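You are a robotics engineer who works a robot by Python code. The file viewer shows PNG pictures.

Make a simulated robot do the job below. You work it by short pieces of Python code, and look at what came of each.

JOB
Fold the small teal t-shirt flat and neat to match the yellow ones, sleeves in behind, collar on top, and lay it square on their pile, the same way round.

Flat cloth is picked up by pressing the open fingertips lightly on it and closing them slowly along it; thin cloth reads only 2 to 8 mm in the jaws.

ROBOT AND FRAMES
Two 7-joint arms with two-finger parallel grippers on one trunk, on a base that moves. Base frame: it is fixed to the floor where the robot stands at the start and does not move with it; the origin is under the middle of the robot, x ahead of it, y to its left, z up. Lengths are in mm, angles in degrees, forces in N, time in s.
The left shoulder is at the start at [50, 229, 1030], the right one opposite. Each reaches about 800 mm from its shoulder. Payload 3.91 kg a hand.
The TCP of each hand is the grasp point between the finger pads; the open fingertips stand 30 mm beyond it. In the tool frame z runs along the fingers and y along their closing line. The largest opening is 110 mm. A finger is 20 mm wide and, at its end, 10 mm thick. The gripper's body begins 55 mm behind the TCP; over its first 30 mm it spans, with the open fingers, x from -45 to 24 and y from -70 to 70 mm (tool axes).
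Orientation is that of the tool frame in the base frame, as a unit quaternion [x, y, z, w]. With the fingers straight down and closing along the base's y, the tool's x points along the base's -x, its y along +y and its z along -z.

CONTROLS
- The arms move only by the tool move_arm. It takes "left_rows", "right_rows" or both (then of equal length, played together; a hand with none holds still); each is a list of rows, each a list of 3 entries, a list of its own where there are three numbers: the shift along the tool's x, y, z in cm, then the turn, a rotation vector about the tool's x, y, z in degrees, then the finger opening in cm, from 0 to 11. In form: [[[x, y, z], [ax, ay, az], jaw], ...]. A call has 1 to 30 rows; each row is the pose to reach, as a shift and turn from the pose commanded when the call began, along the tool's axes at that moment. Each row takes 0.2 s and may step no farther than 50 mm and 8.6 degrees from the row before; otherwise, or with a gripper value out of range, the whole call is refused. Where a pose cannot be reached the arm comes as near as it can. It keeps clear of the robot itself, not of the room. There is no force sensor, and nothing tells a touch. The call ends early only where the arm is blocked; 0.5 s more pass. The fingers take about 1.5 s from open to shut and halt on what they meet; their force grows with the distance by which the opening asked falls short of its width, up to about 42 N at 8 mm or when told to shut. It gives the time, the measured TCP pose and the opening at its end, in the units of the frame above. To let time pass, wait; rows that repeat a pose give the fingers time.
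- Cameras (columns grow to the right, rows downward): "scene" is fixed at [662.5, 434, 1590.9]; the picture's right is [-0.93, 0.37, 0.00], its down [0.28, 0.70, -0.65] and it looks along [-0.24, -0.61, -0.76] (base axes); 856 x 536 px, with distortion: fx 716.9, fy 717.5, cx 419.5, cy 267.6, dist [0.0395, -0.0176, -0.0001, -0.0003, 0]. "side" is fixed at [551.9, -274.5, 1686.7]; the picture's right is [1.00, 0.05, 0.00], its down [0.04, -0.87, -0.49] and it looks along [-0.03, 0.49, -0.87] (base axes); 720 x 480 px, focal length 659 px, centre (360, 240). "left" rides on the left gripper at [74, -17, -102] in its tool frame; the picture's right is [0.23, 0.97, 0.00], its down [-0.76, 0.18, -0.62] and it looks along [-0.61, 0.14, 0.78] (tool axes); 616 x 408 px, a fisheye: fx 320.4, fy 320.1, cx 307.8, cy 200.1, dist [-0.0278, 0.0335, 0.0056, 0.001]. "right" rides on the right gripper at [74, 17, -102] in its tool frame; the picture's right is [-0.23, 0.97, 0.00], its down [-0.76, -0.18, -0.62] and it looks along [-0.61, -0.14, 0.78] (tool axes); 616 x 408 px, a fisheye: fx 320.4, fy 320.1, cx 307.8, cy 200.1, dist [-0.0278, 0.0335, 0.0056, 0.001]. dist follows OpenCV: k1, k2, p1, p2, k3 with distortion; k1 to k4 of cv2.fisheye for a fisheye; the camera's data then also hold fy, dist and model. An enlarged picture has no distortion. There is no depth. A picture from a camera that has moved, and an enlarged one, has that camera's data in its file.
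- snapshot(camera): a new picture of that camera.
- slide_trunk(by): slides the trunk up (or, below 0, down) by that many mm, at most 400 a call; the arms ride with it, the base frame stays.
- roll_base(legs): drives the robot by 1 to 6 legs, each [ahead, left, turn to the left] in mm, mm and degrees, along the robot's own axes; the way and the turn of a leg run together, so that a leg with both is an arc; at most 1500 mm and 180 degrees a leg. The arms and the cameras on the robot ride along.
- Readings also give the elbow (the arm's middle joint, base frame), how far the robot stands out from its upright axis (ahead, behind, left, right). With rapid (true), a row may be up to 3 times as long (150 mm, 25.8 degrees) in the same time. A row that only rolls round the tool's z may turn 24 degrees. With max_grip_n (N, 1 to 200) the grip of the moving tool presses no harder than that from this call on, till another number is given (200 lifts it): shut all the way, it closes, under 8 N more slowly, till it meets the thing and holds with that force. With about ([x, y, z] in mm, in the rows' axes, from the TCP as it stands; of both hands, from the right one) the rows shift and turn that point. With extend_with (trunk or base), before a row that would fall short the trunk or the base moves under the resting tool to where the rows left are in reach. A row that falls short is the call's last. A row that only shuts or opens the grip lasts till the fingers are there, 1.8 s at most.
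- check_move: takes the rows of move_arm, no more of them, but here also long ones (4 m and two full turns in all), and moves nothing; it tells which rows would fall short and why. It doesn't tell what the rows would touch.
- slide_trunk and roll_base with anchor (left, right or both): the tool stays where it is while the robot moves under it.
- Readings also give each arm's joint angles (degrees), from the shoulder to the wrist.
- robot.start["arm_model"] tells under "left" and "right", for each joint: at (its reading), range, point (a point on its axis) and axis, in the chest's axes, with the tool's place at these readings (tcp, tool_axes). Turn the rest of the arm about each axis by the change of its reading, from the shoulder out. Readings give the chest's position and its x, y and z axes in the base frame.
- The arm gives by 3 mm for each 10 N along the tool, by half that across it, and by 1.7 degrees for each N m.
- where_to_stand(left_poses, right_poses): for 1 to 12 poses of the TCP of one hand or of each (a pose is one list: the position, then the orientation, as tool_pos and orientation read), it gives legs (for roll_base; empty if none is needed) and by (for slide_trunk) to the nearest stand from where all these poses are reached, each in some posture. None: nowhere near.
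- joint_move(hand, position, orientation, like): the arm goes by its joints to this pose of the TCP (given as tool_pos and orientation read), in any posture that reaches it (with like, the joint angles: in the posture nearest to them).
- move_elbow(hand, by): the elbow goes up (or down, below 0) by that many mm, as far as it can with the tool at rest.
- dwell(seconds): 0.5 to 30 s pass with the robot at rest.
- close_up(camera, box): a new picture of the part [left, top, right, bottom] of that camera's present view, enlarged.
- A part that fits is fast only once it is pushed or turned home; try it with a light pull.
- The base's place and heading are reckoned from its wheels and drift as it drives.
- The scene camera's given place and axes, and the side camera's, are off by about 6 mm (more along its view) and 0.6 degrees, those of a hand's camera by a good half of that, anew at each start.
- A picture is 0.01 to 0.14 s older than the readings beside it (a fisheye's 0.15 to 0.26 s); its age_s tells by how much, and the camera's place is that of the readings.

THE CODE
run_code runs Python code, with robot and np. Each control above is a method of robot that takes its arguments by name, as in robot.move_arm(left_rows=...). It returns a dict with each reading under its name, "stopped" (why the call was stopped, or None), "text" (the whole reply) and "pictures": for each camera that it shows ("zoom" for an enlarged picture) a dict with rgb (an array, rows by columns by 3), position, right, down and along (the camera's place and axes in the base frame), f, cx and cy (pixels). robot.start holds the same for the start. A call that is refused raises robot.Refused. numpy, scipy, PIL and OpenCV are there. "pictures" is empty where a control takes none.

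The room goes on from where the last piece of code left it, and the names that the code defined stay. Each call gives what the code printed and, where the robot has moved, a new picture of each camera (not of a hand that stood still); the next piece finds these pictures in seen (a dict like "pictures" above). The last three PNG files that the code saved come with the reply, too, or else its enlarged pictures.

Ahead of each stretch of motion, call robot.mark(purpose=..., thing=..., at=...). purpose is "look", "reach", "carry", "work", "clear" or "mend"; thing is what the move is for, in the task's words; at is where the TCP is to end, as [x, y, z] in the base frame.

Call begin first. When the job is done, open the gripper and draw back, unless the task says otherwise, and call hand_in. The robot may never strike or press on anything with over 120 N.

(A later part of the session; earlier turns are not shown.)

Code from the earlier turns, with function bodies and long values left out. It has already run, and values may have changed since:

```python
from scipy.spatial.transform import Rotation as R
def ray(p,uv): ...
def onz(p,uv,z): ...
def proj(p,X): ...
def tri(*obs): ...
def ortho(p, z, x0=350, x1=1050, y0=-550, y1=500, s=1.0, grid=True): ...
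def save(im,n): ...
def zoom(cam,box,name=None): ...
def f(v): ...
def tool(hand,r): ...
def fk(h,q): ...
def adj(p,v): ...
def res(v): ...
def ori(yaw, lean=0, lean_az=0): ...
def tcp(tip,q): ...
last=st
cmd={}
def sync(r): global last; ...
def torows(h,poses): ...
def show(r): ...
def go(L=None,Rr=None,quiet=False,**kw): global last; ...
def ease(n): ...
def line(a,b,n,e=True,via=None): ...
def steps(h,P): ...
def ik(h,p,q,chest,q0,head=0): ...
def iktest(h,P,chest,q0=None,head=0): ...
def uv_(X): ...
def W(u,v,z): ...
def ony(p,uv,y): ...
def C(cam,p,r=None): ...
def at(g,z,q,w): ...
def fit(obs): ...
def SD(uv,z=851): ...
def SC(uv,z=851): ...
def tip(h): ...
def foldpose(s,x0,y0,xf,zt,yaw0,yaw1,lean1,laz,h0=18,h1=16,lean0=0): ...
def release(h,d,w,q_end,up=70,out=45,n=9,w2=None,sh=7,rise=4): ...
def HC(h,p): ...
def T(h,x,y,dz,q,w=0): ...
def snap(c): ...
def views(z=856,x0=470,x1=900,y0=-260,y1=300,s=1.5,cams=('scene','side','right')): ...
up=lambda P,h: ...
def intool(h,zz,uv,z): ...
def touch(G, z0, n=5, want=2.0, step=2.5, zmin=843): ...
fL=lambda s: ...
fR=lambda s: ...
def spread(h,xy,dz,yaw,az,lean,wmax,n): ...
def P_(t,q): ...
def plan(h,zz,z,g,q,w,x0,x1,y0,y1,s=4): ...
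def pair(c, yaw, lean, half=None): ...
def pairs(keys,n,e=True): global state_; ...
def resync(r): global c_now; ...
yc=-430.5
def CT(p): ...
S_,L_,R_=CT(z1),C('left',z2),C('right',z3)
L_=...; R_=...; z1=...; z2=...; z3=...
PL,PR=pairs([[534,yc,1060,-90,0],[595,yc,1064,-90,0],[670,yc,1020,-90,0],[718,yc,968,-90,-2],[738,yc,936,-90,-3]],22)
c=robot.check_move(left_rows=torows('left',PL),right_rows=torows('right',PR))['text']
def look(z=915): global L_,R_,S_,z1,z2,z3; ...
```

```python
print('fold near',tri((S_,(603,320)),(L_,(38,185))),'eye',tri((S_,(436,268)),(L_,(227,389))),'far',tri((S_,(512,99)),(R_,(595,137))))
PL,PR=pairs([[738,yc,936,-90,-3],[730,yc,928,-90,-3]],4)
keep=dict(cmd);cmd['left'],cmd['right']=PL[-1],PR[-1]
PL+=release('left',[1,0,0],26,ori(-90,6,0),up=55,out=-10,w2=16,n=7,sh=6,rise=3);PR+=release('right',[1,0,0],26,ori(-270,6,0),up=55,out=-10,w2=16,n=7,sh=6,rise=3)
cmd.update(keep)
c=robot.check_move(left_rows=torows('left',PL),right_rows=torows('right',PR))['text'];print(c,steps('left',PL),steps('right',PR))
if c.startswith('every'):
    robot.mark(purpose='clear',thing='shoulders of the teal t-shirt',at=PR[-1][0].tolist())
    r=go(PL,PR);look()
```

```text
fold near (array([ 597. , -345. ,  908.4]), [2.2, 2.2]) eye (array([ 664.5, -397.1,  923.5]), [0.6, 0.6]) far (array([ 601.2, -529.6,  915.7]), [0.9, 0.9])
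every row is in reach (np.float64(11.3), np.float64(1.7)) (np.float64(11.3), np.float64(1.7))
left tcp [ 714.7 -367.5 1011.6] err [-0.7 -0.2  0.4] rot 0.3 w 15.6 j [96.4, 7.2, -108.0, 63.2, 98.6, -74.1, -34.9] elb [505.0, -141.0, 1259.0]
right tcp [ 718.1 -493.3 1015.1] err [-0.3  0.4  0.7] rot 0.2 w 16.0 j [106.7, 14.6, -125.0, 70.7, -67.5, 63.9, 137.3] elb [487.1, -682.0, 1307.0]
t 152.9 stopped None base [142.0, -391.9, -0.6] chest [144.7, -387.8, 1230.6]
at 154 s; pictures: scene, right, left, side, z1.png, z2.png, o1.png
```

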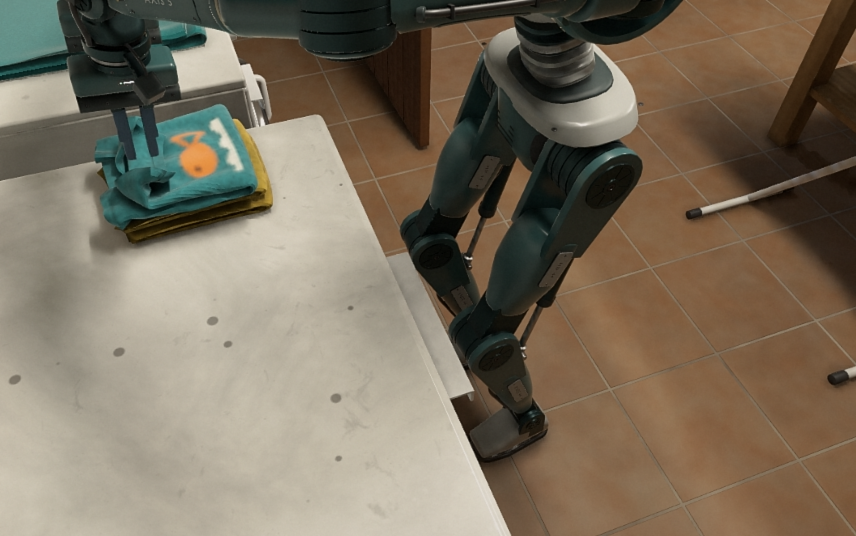

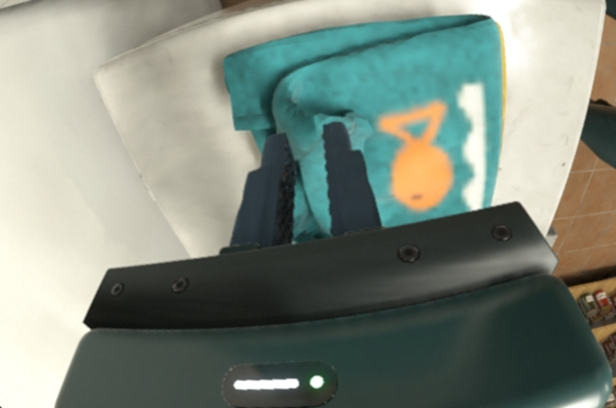

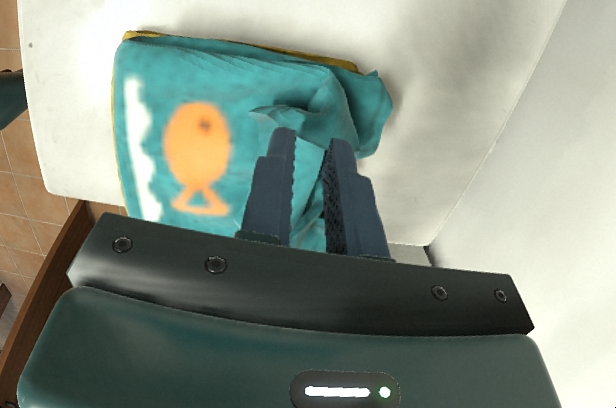

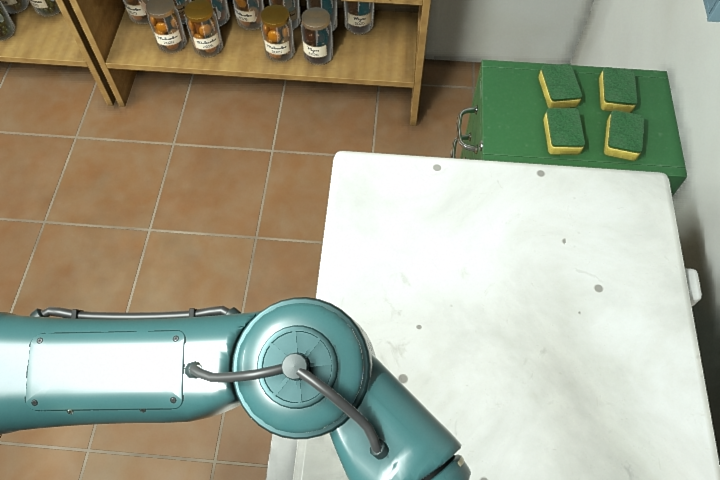

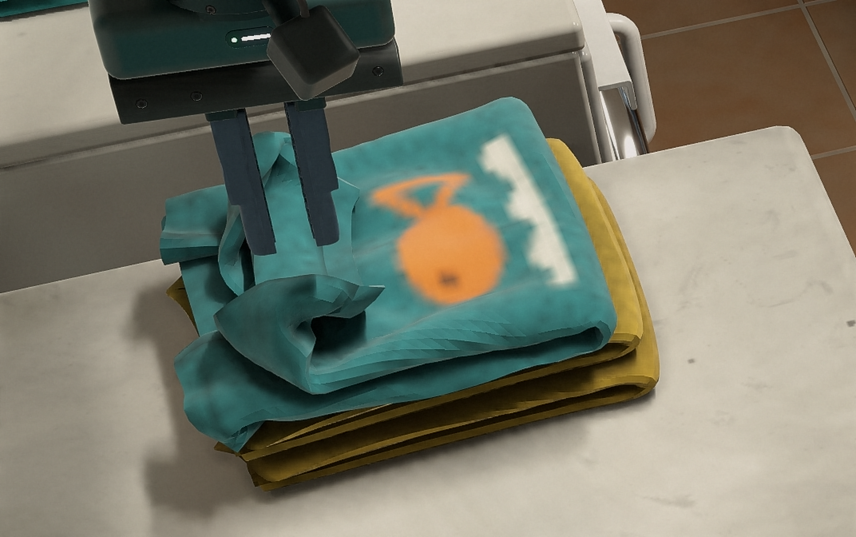

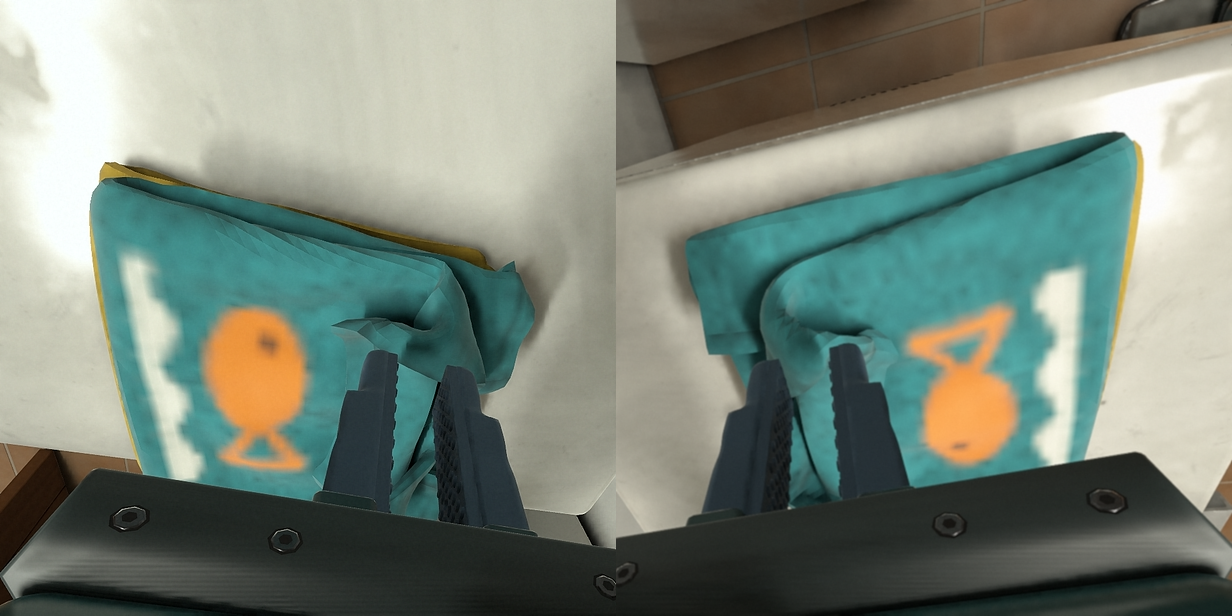

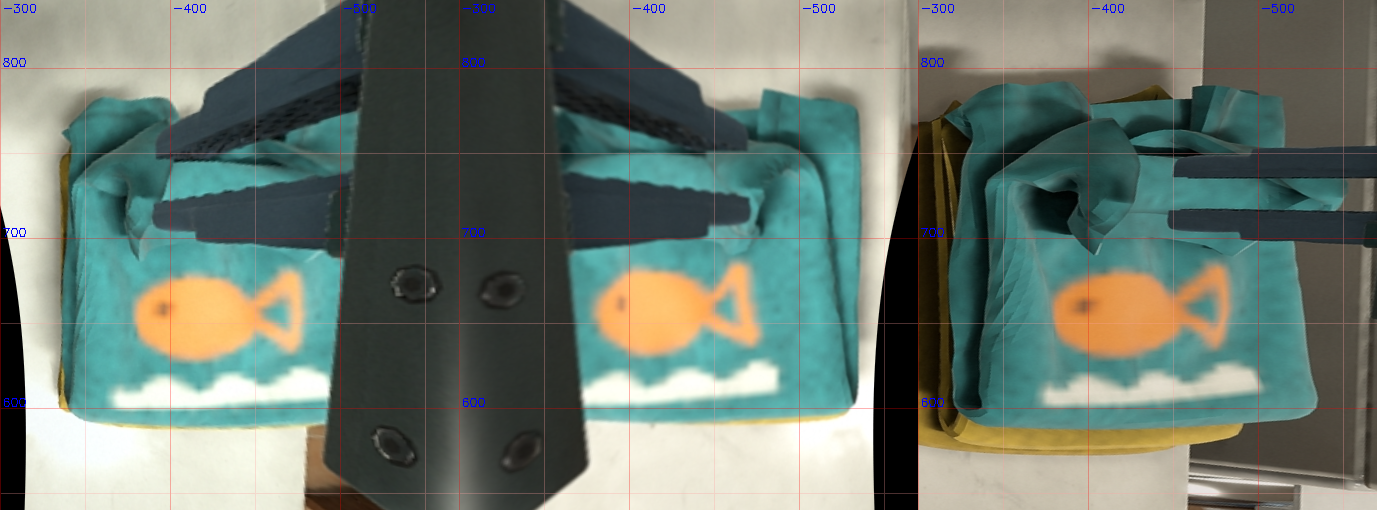

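```python
print('near pt',tri((S_,(383,288)),(L_,(332,326))))
print('far pt',tri((S_,(360,190)),(R_,(281,343)),(L_,(313,483))))
print('near roll',tri((S_,(310,392)),(L_,(445,262))),tri((S_,(216,318)),(L_,(482,385))))
print('eye',tri((S_,(448,278)),(L_,(267,345)),(R_,(344,445))))
print('tail',tri((S_,(469,176)),(L_,(220,455)),(R_,(394,310))),tri((S_,(372,196)),(L_,(305,465)),(R_,(293,340))))
a=zoom('scene',[100,110,200,220],'z1.png');b=zoom('left',[230,70,380,250],'z2.png');c_=zoom('right',[250,60,400,250],'z3.png')
```

```text
near pt (array([ 688.5, -369.3,  942.6]), [1.3, 1.3])
far pt (array([ 688.7, -472.1,  926.3]), [2.1, 1.3, 2.5])
near roll (array([ 734. , -343.5,  913.6]), [1.3, 1.3]) (array([ 766.4, -394.4,  927.5]), [1.6, 1.6])
eye (array([ 659.9, -396.4,  916.7]), [0.2, 1.4, 1.3])
tail (array([ 635.4, -472.4,  914.8]), [1.4, 1.8, 2.1]) (array([ 683.3, -468.8,  919.8]), [1.2, 1.9, 0.8])
at 154 s; pictures: z1.png, z2.png, z3.png
```

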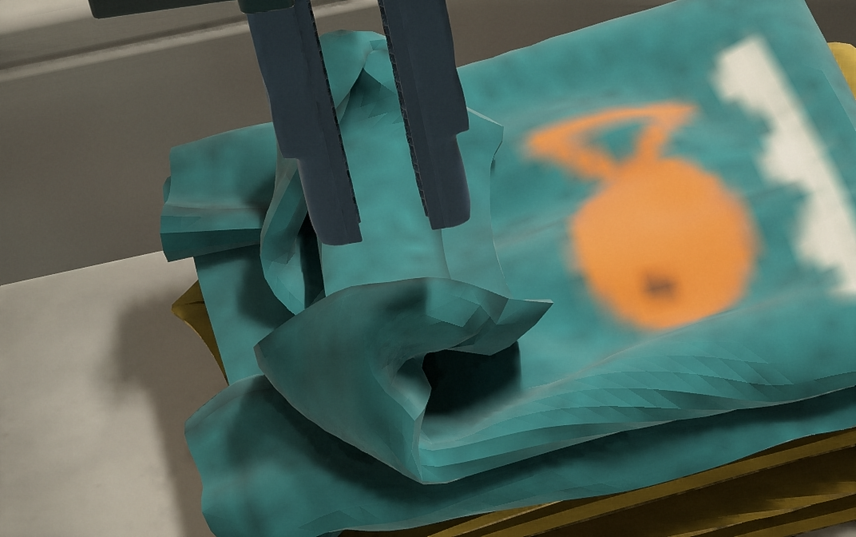

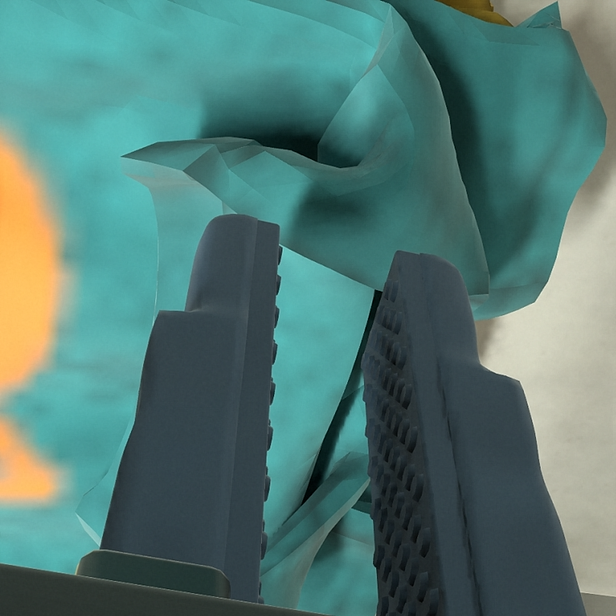

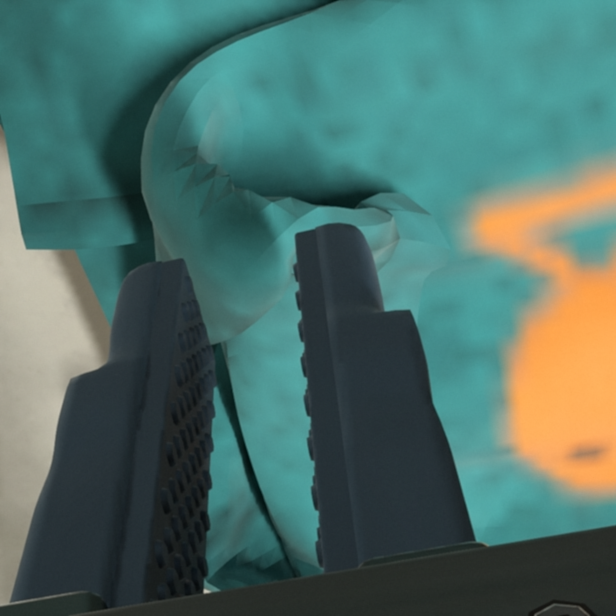

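```python
def spread2(t0,yaw,az,lean,wmax,n,splay=0,w0=0):
    q=R.from_euler('x',splay,degrees=True)*ori(yaw,lean,az);yh=q.apply([0,1,0]);a=np.radians(az)
    if yh@[np.cos(a),np.sin(a),0]<0:yh=-yh
    return [(tcp(np.array(t0,float)+yh*w/2,q),q,w) for w in np.linspace(w0,wmax,n+1)]
SL=spread2((666,-373,907),-90,0,5,108,18,splay=-3);SR=spread2((666,-481,912.5),-270,0,5,108,18,splay=3)
print(SL[0][1].apply([0,0,1]),SR[0][1].apply([0,0,1]))
PL=line(cmd['left'],SL[0],9,via=SL[0][0]+[-8,0,70]);PR=line(cmd['right'],SR[0],9,via=SR[0][0]+[-8,0,70])
PL=[(p,q,0 if i>2 else w) for i,(p,q,w) in enumerate(PL)]+SL[1:];PR=[(p,q,0 if i>2 else w) for i,(p,q,w) in enumerate(PR)]+SR[1:]
c=robot.check_move(left_rows=torows('left',PL),right_rows=torows('right',PR))['text'];print(c,steps('left',PL),steps('right',PR))
if c.startswith('every'):
    robot.mark(purpose='work',thing='spread the collar of the teal t-shirt flat',at=PR[-1][0].tolist())
    r=go(PL,PR);look()
```

```text
[ 0.08715574 -0.0521368  -0.99482945] [ 0.08715574  0.0521368  -0.99482945]
every row is in reach (np.float64(14.0), np.float64(0.5)) (np.float64(13.9), np.float64(0.5))
left tcp [ 716.9 -371.9  941.1] err [-0.3 -0.7 -0.4] rot 0.3 w 105.6 j [88.2, 6.0, -108.7, 58.3, 96.5, -67.4, -37.3] elb [505.9, -147.8, 1214.9]
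right tcp [ 716.7 -482.7  947.1] err [-0.5  0.1  0.1] rot 0.1 w 108.3 j [98.2, 13.3, -125.1, 67.1, -69.6, 57.8, 136.8] elb [496.9, -673.9, 1263.1]
t 159.5 stopped None base [142.0, -391.9, -0.6] chest [144.7, -388.0, 1231.3]
at 160 s; pictures: scene, right, left, side, z1.png, z2.png, o1.png
```

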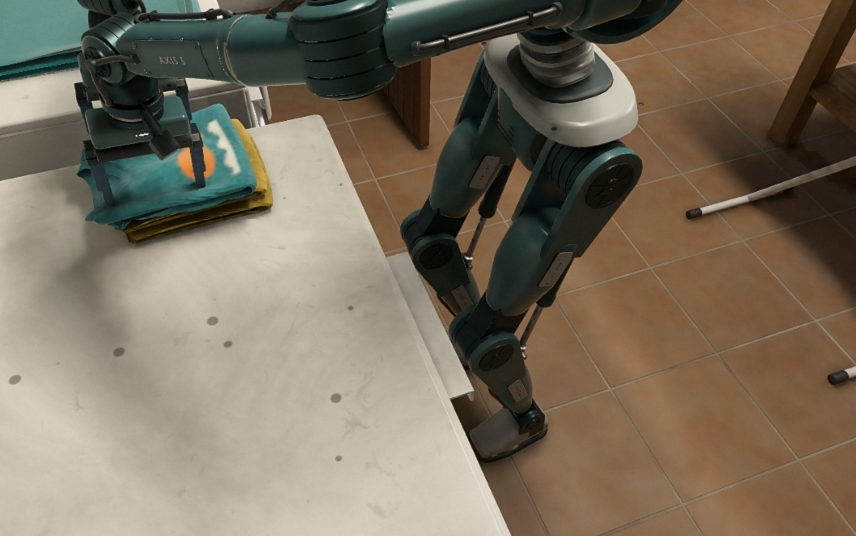

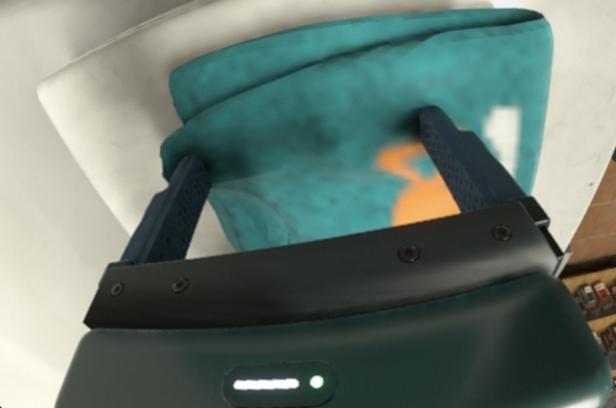

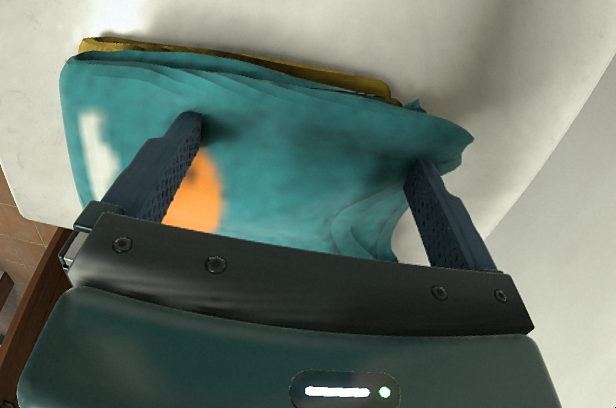

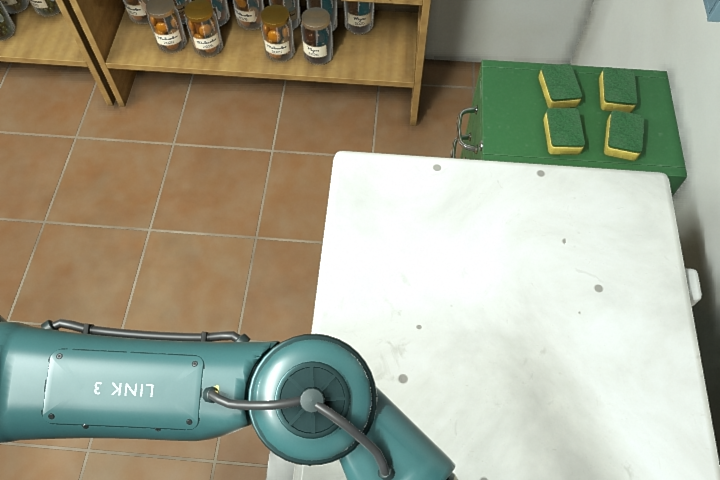

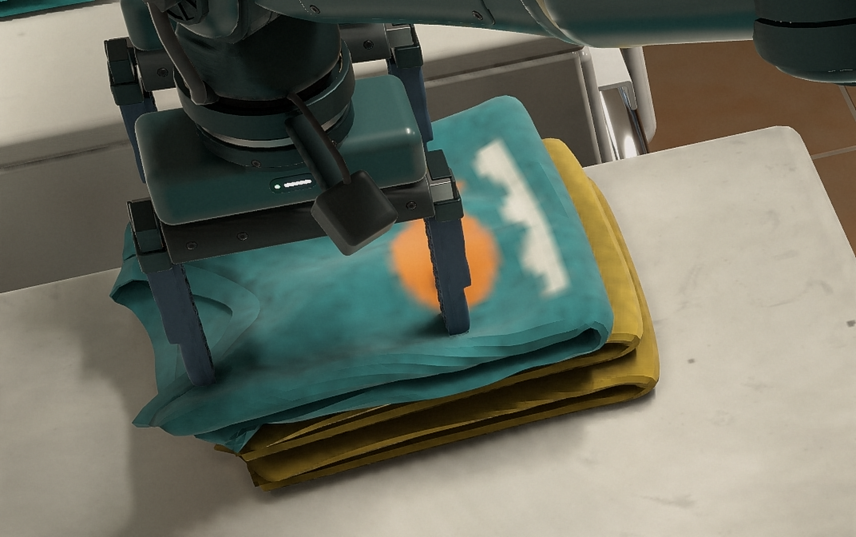

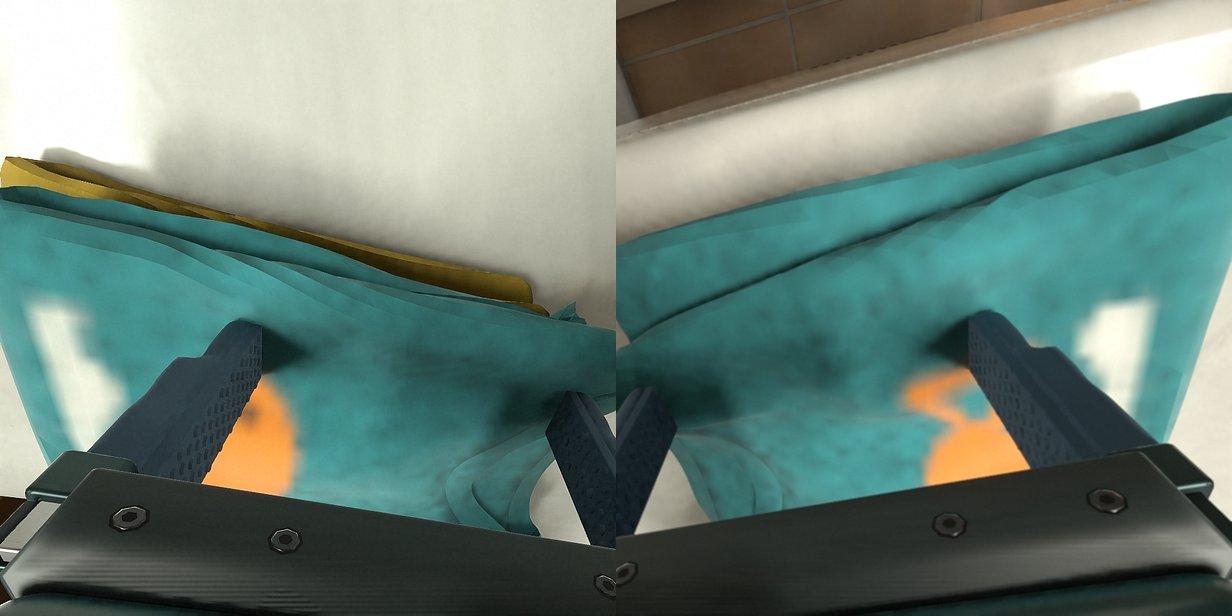

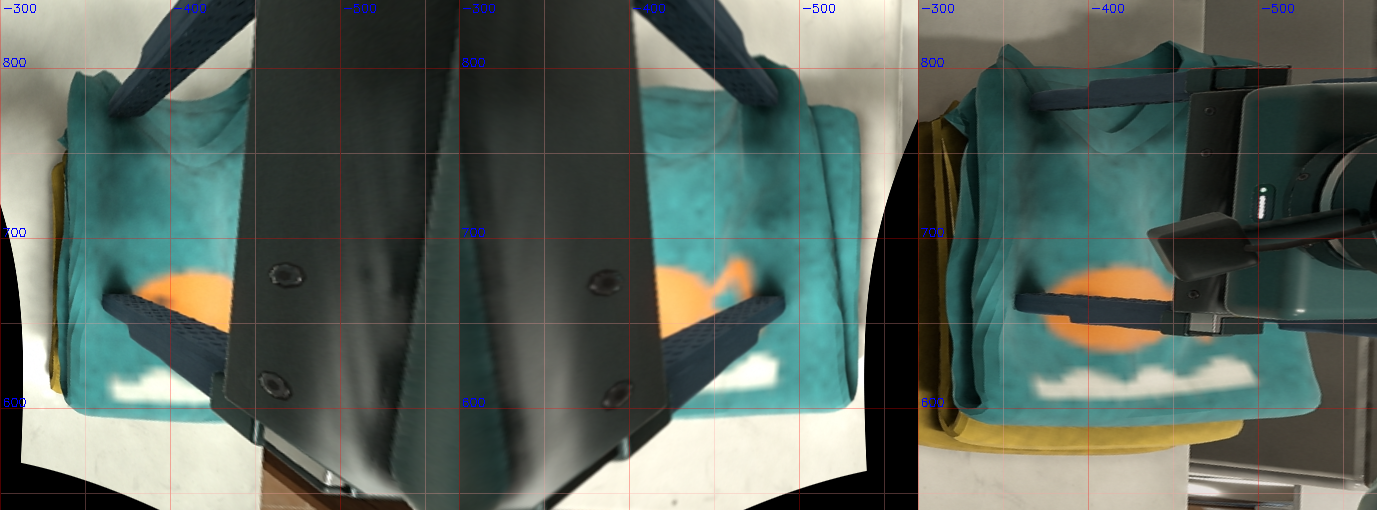

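```python
Lf,Rf=C('left',seen['left']),C('right',seen['right'])
print('near collar pt',tri((S_,(133,424)),(Lf,(473,139))))
print('far collar pt',tri((S_,(110,294)),(Rf,(160,152))))
print('fold',tri((S_,(610,325)),(Lf,(62,66))),tri((S_,(512,99)),(Rf,(549,20))))
a=zoom('scene',[70,140,170,250],'z1.png');b=zoom('left',[320,70,500,280],'z2.png');c_=zoom('right',[130,40,320,260],'z3.png')
```

```text
near collar pt (array([ 811.6, -353.1,  907.1]), [5.9, 5.9])
far collar pt (array([ 821.4, -480.9,  890. ]), [0.3, 0.3])
fold (array([ 592.7, -346.1,  905.9]), [0.3, 0.3]) (array([ 601.1, -529.5,  916. ]), [0.6, 0.6])
at 160 s; pictures: z1.png, z2.png, z3.png
```

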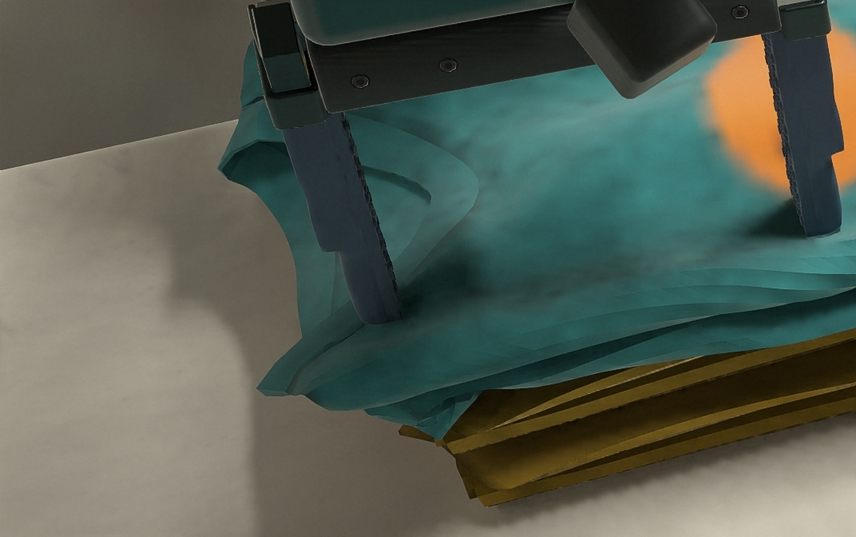

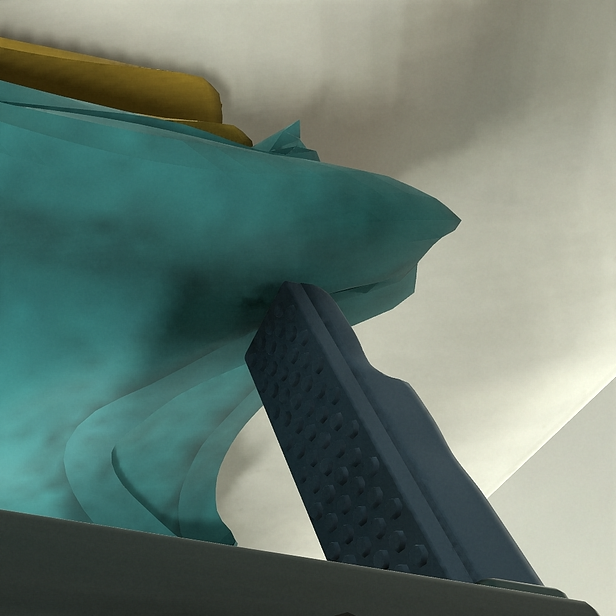

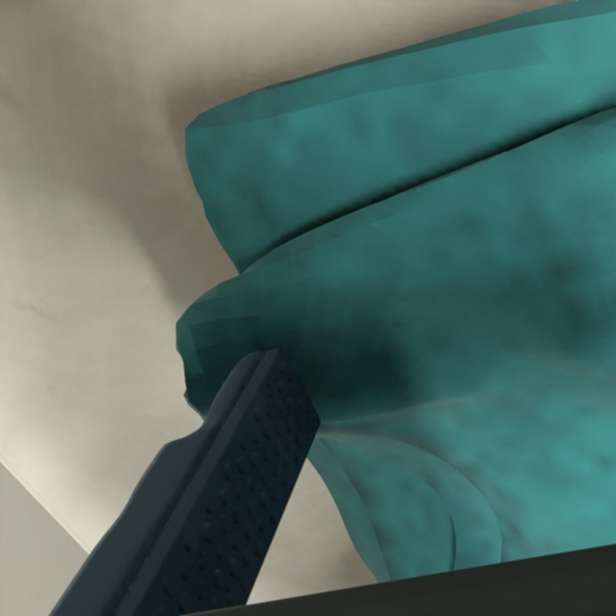

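```python
sh=lambda P,d:(P[0]+np.array(d,float),P[1],P[2])
robot.mark(purpose='carry',thing='square the teal t-shirt on the yellow pile',at=(cmd['right'][0]+[-21,-2,-4]).tolist())
for i in range(4):
    e={h:round(float(last[h+'_tool_pos'][2]-cmd[h][0][2]),2) for h in('left','right')};print(e,[round(cmd[h][0][2],1) for h in e])
    if min(e.values())>0.7:break
    go([sh(cmd['left'],[0,0,-2.5 if e['left']<=0.7 else 0])],[sh(cmd['right'],[0,0,-2.5 if e['right']<=0.7 else 0])],quiet=True)
r=go(line(cmd['left'],sh(cmd['left'],[-12,-1.5,0]),5),line(cmd['right'],sh(cmd['right'],[-12,-1.5,0]),5));look()
```

```text
{'left': -0.44, 'right': 0.06} [np.float64(941.5), np.float64(947.0)]
{'left': 0.06, 'right': 0.56} [np.float64(939.0), np.float64(944.5)]
{'left': 0.16, 'right': 0.46} [np.float64(936.5), np.float64(942.0)]
{'left': 1.16, 'right': 0.06} [np.float64(934.0), np.float64(939.5)]
left tcp [ 705.5 -373.   934.6] err [ 0.3 -0.3  0.6] rot 0.2 w 108.3 j [88.9, 6.7, -110.9, 61.7, 97.1, -65.6, -34.9] elb [506.0, -143.9, 1217.9]
right tcp [ 705.4 -484.2  937.7] err [0.2 0.1 0.7] rot 0.1 w 108.3 j [98.2, 14.3, -126.0, 70.4, -70.9, 56.0, 139.1] elb [496.0, -680.2, 1263.0]
t 163.7 stopped None base [142.0, -391.9, -0.6] chest [144.6, -388.1, 1231.1]
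at 164 s; pictures: scene, right, left, side, z1.png, z2.png, o1.png
```

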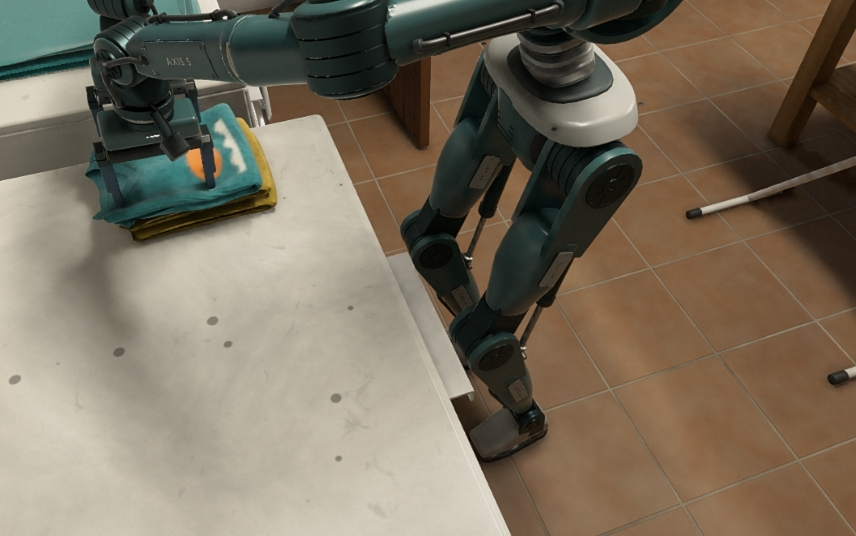

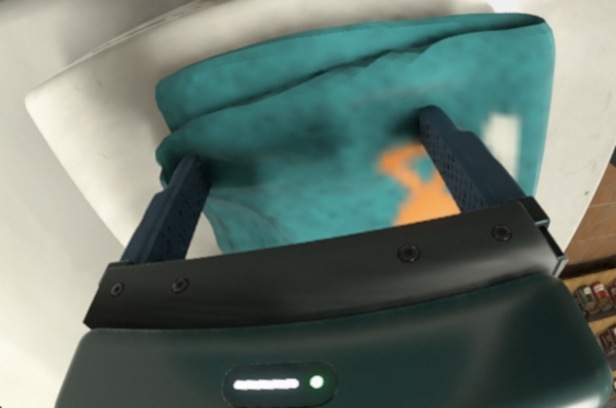

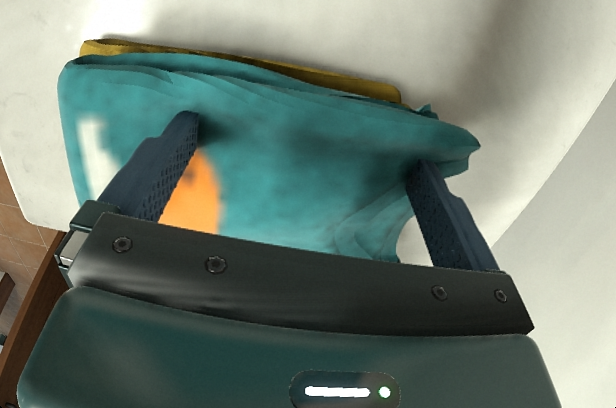

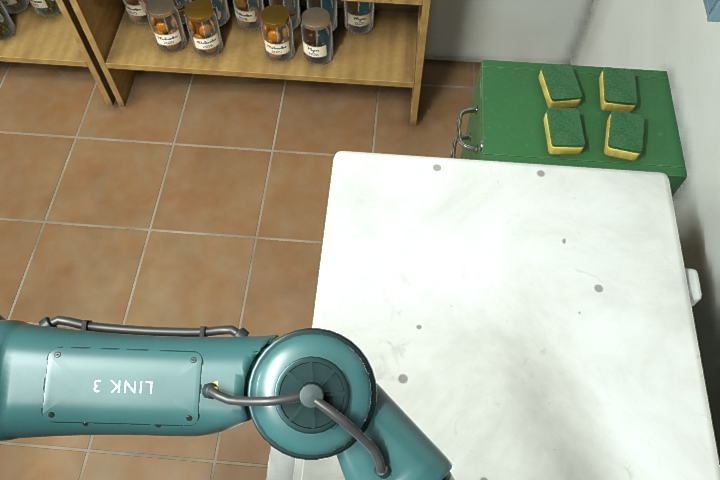

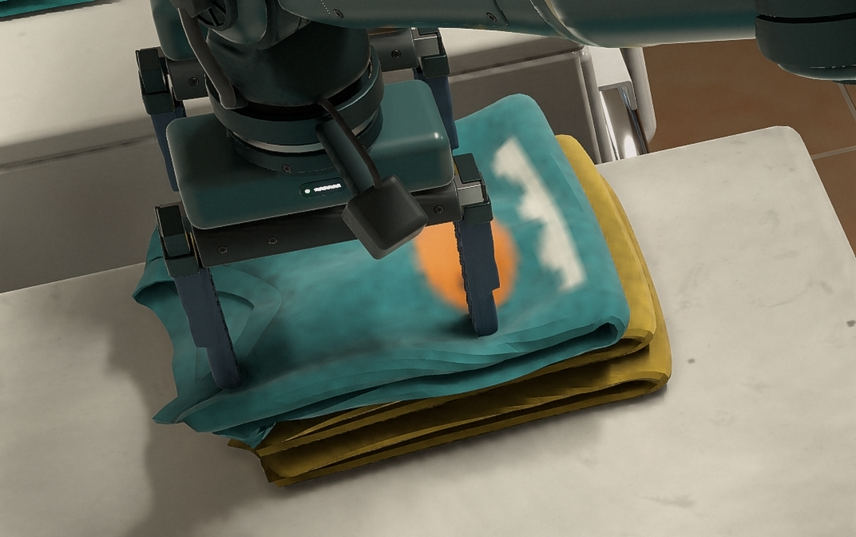

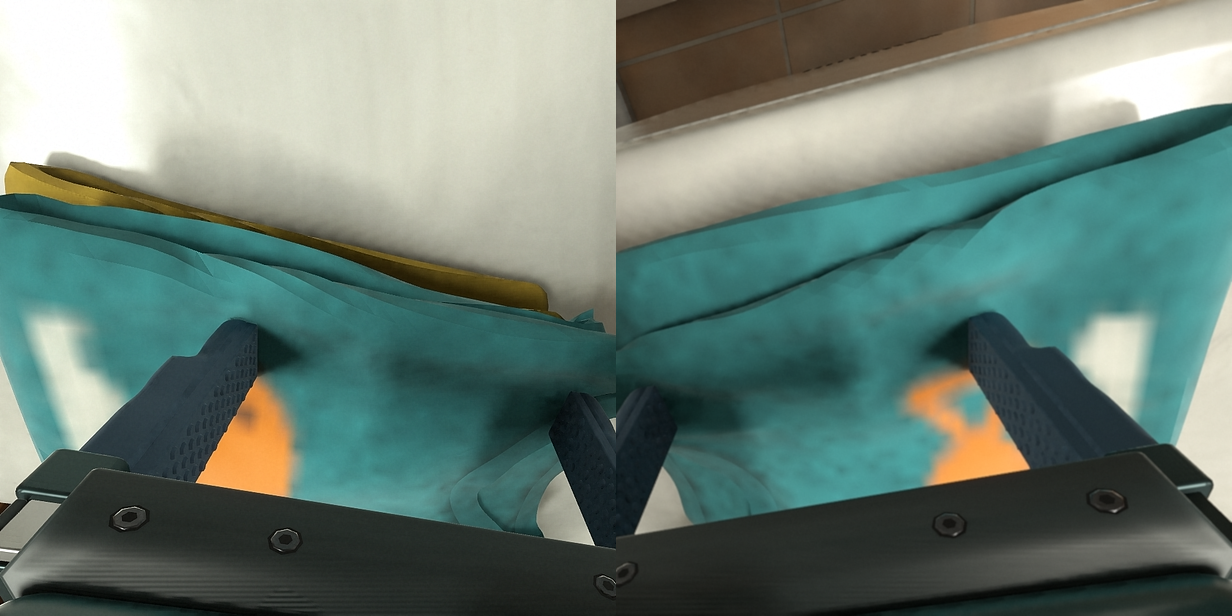

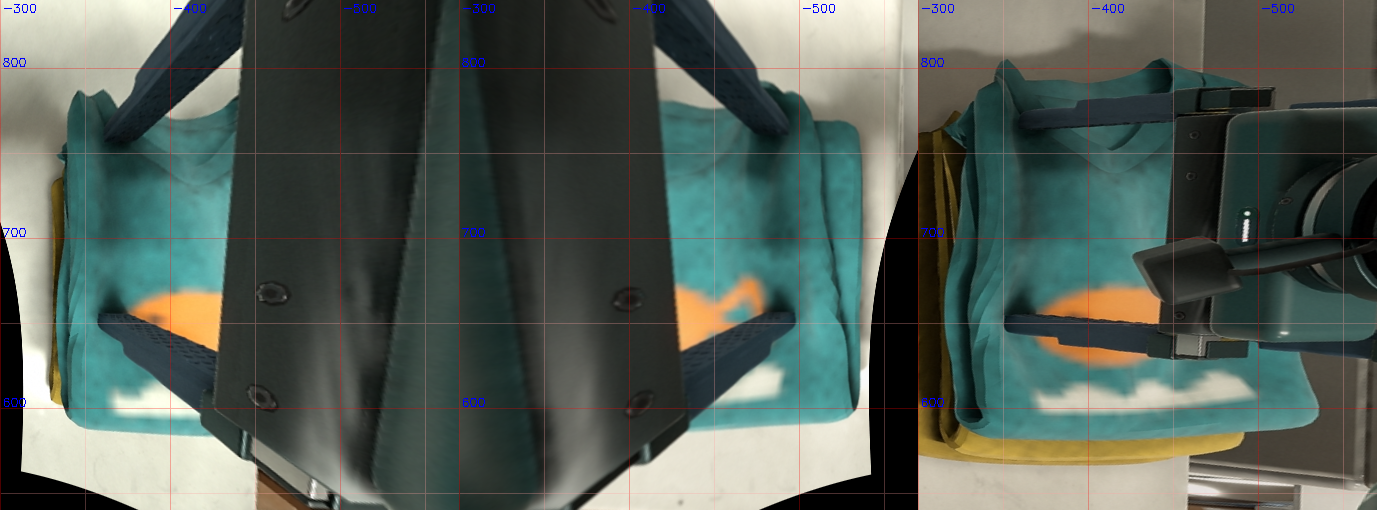

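```python
a,b=sh(cmd['left'],[0,0,5.5]),sh(cmd['right'],[0,0,7])
r=go([a]+line(a,sh(a,[-15,-4,0]),7),[b]+line(b,sh(b,[-15,-4,0]),7));look()
```

```text
left tcp [ 690.7 -377.3  939.6] err [ 0.5 -0.6  0.1] rot 0.2 w 108.3 j [90.1, 8.0, -111.0, 66.8, 95.9, -65.5, -31.0] elb [506.1, -137.0, 1224.0]
right tcp [ 690.2 -488.1  944.3] err [0.  0.2 0.3] rot 0.2 w 108.3 j [101.2, 15.9, -128.2, 76.3, -71.0, 54.1, 142.0] elb [492.0, -688.9, 1278.0]
t 165.6 stopped None base [142.0, -391.9, -0.6] chest [144.8, -388.0, 1231.4]
at 166 s; pictures: scene, right, left, side, z1.png, z2.png, o1.png
```

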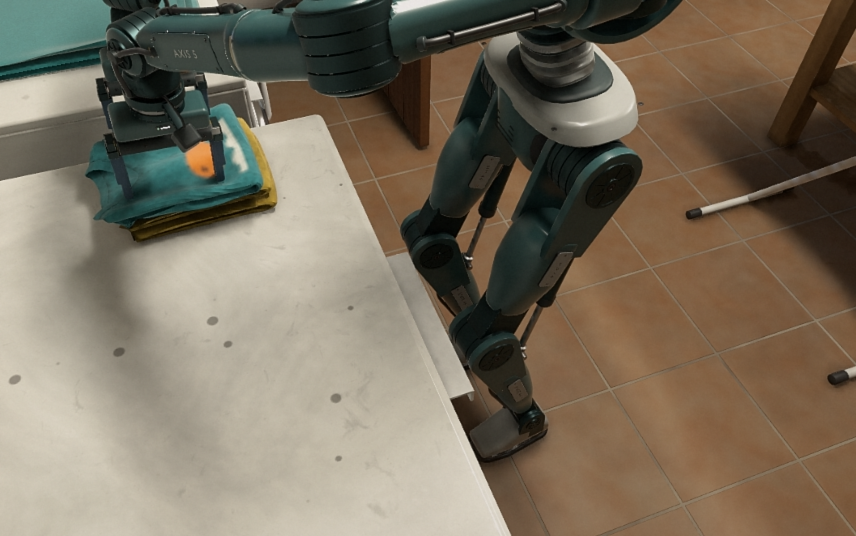

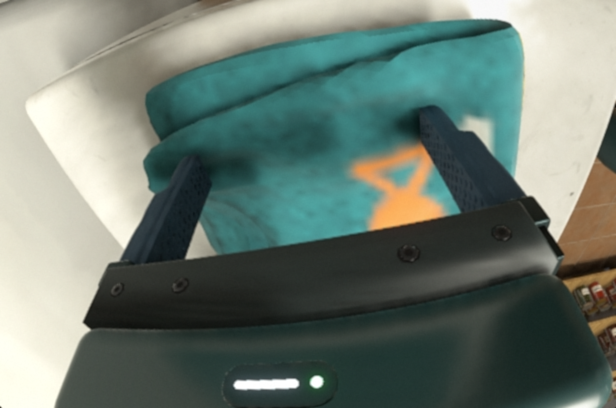

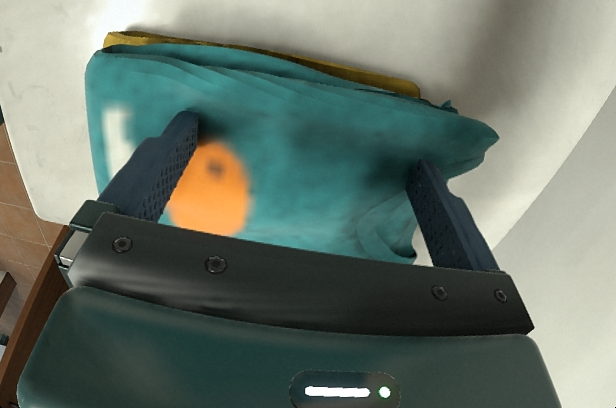

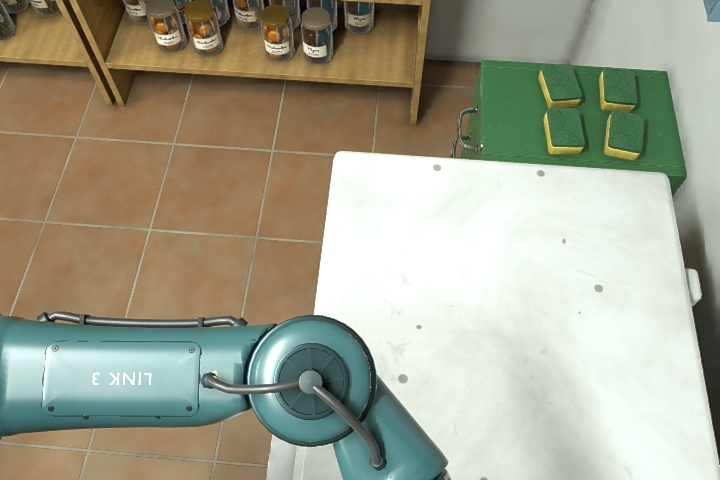

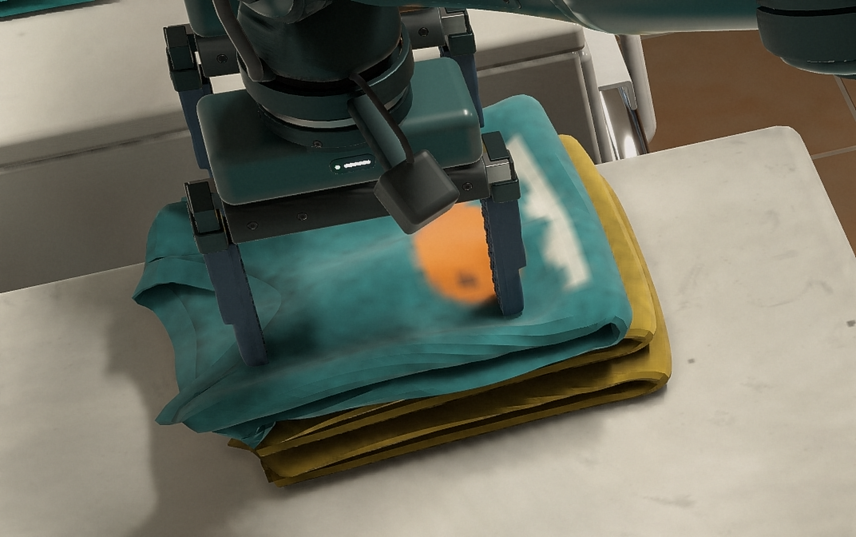

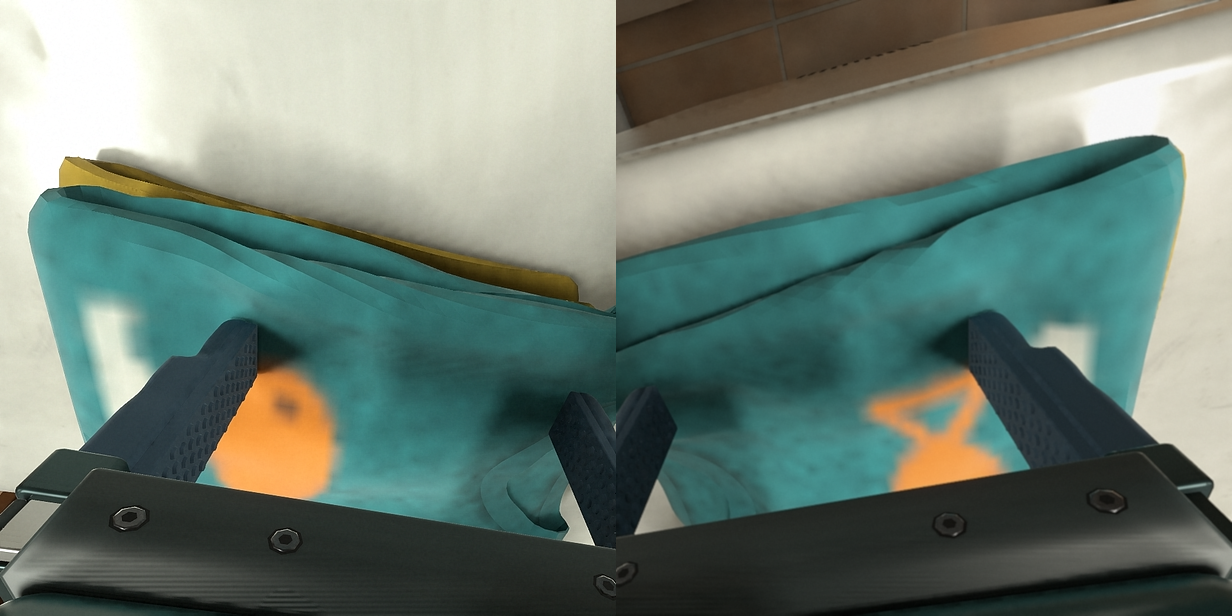

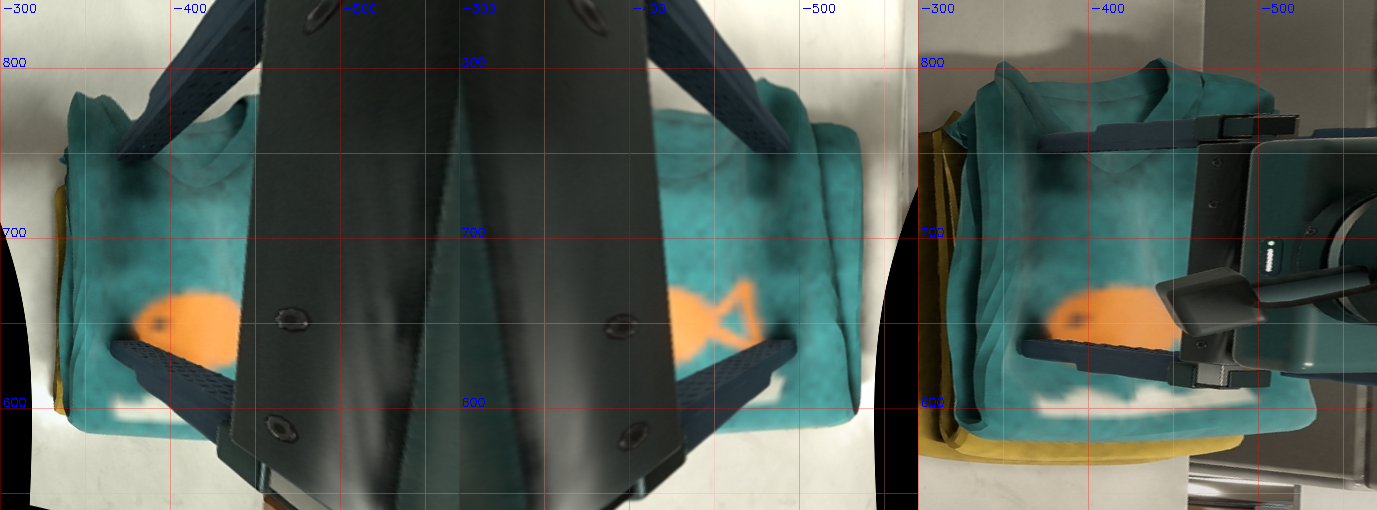

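```python
a,b=cmd['left'],cmd['right']
A=(tcp((665,-345,1030),ori(-90)),ori(-90),108);B=(tcp((665,-520,1030),ori(-270)),ori(-270),108)
PL=line(a,A,9,via=a[0]+[0,0,90]);PR=line(b,B,9,via=b[0]+[0,0,90])
robot.mark(purpose='clear',thing='teal t-shirt on the pile',at=B[0].tolist())
r=go(PL,PR);look(910)
```

```text
left tcp [ 664.1 -345.6 1060.2] err [-0.9 -0.6  0.2] rot 0.4 w 108.3 j [102.4, 15.1, -105.5, 76.7, 104.7, -80.8, -30.9] elb [494.9, -98.9, 1291.0]
right tcp [ 664.5 -519.8 1059.9] err [-0.5  0.2 -0.1] rot 0.4 w 108.3 j [114.5, 22.7, -124.3, 83.8, -63.7, 70.1, 139.4] elb [463.0, -723.9, 1342.0]
t 167.8 stopped None base [142.0, -391.9, -0.6] chest [144.8, -388.1, 1231.4]
at 168 s; pictures: scene, right, left, side, z1.png, z2.png, o1.png
```

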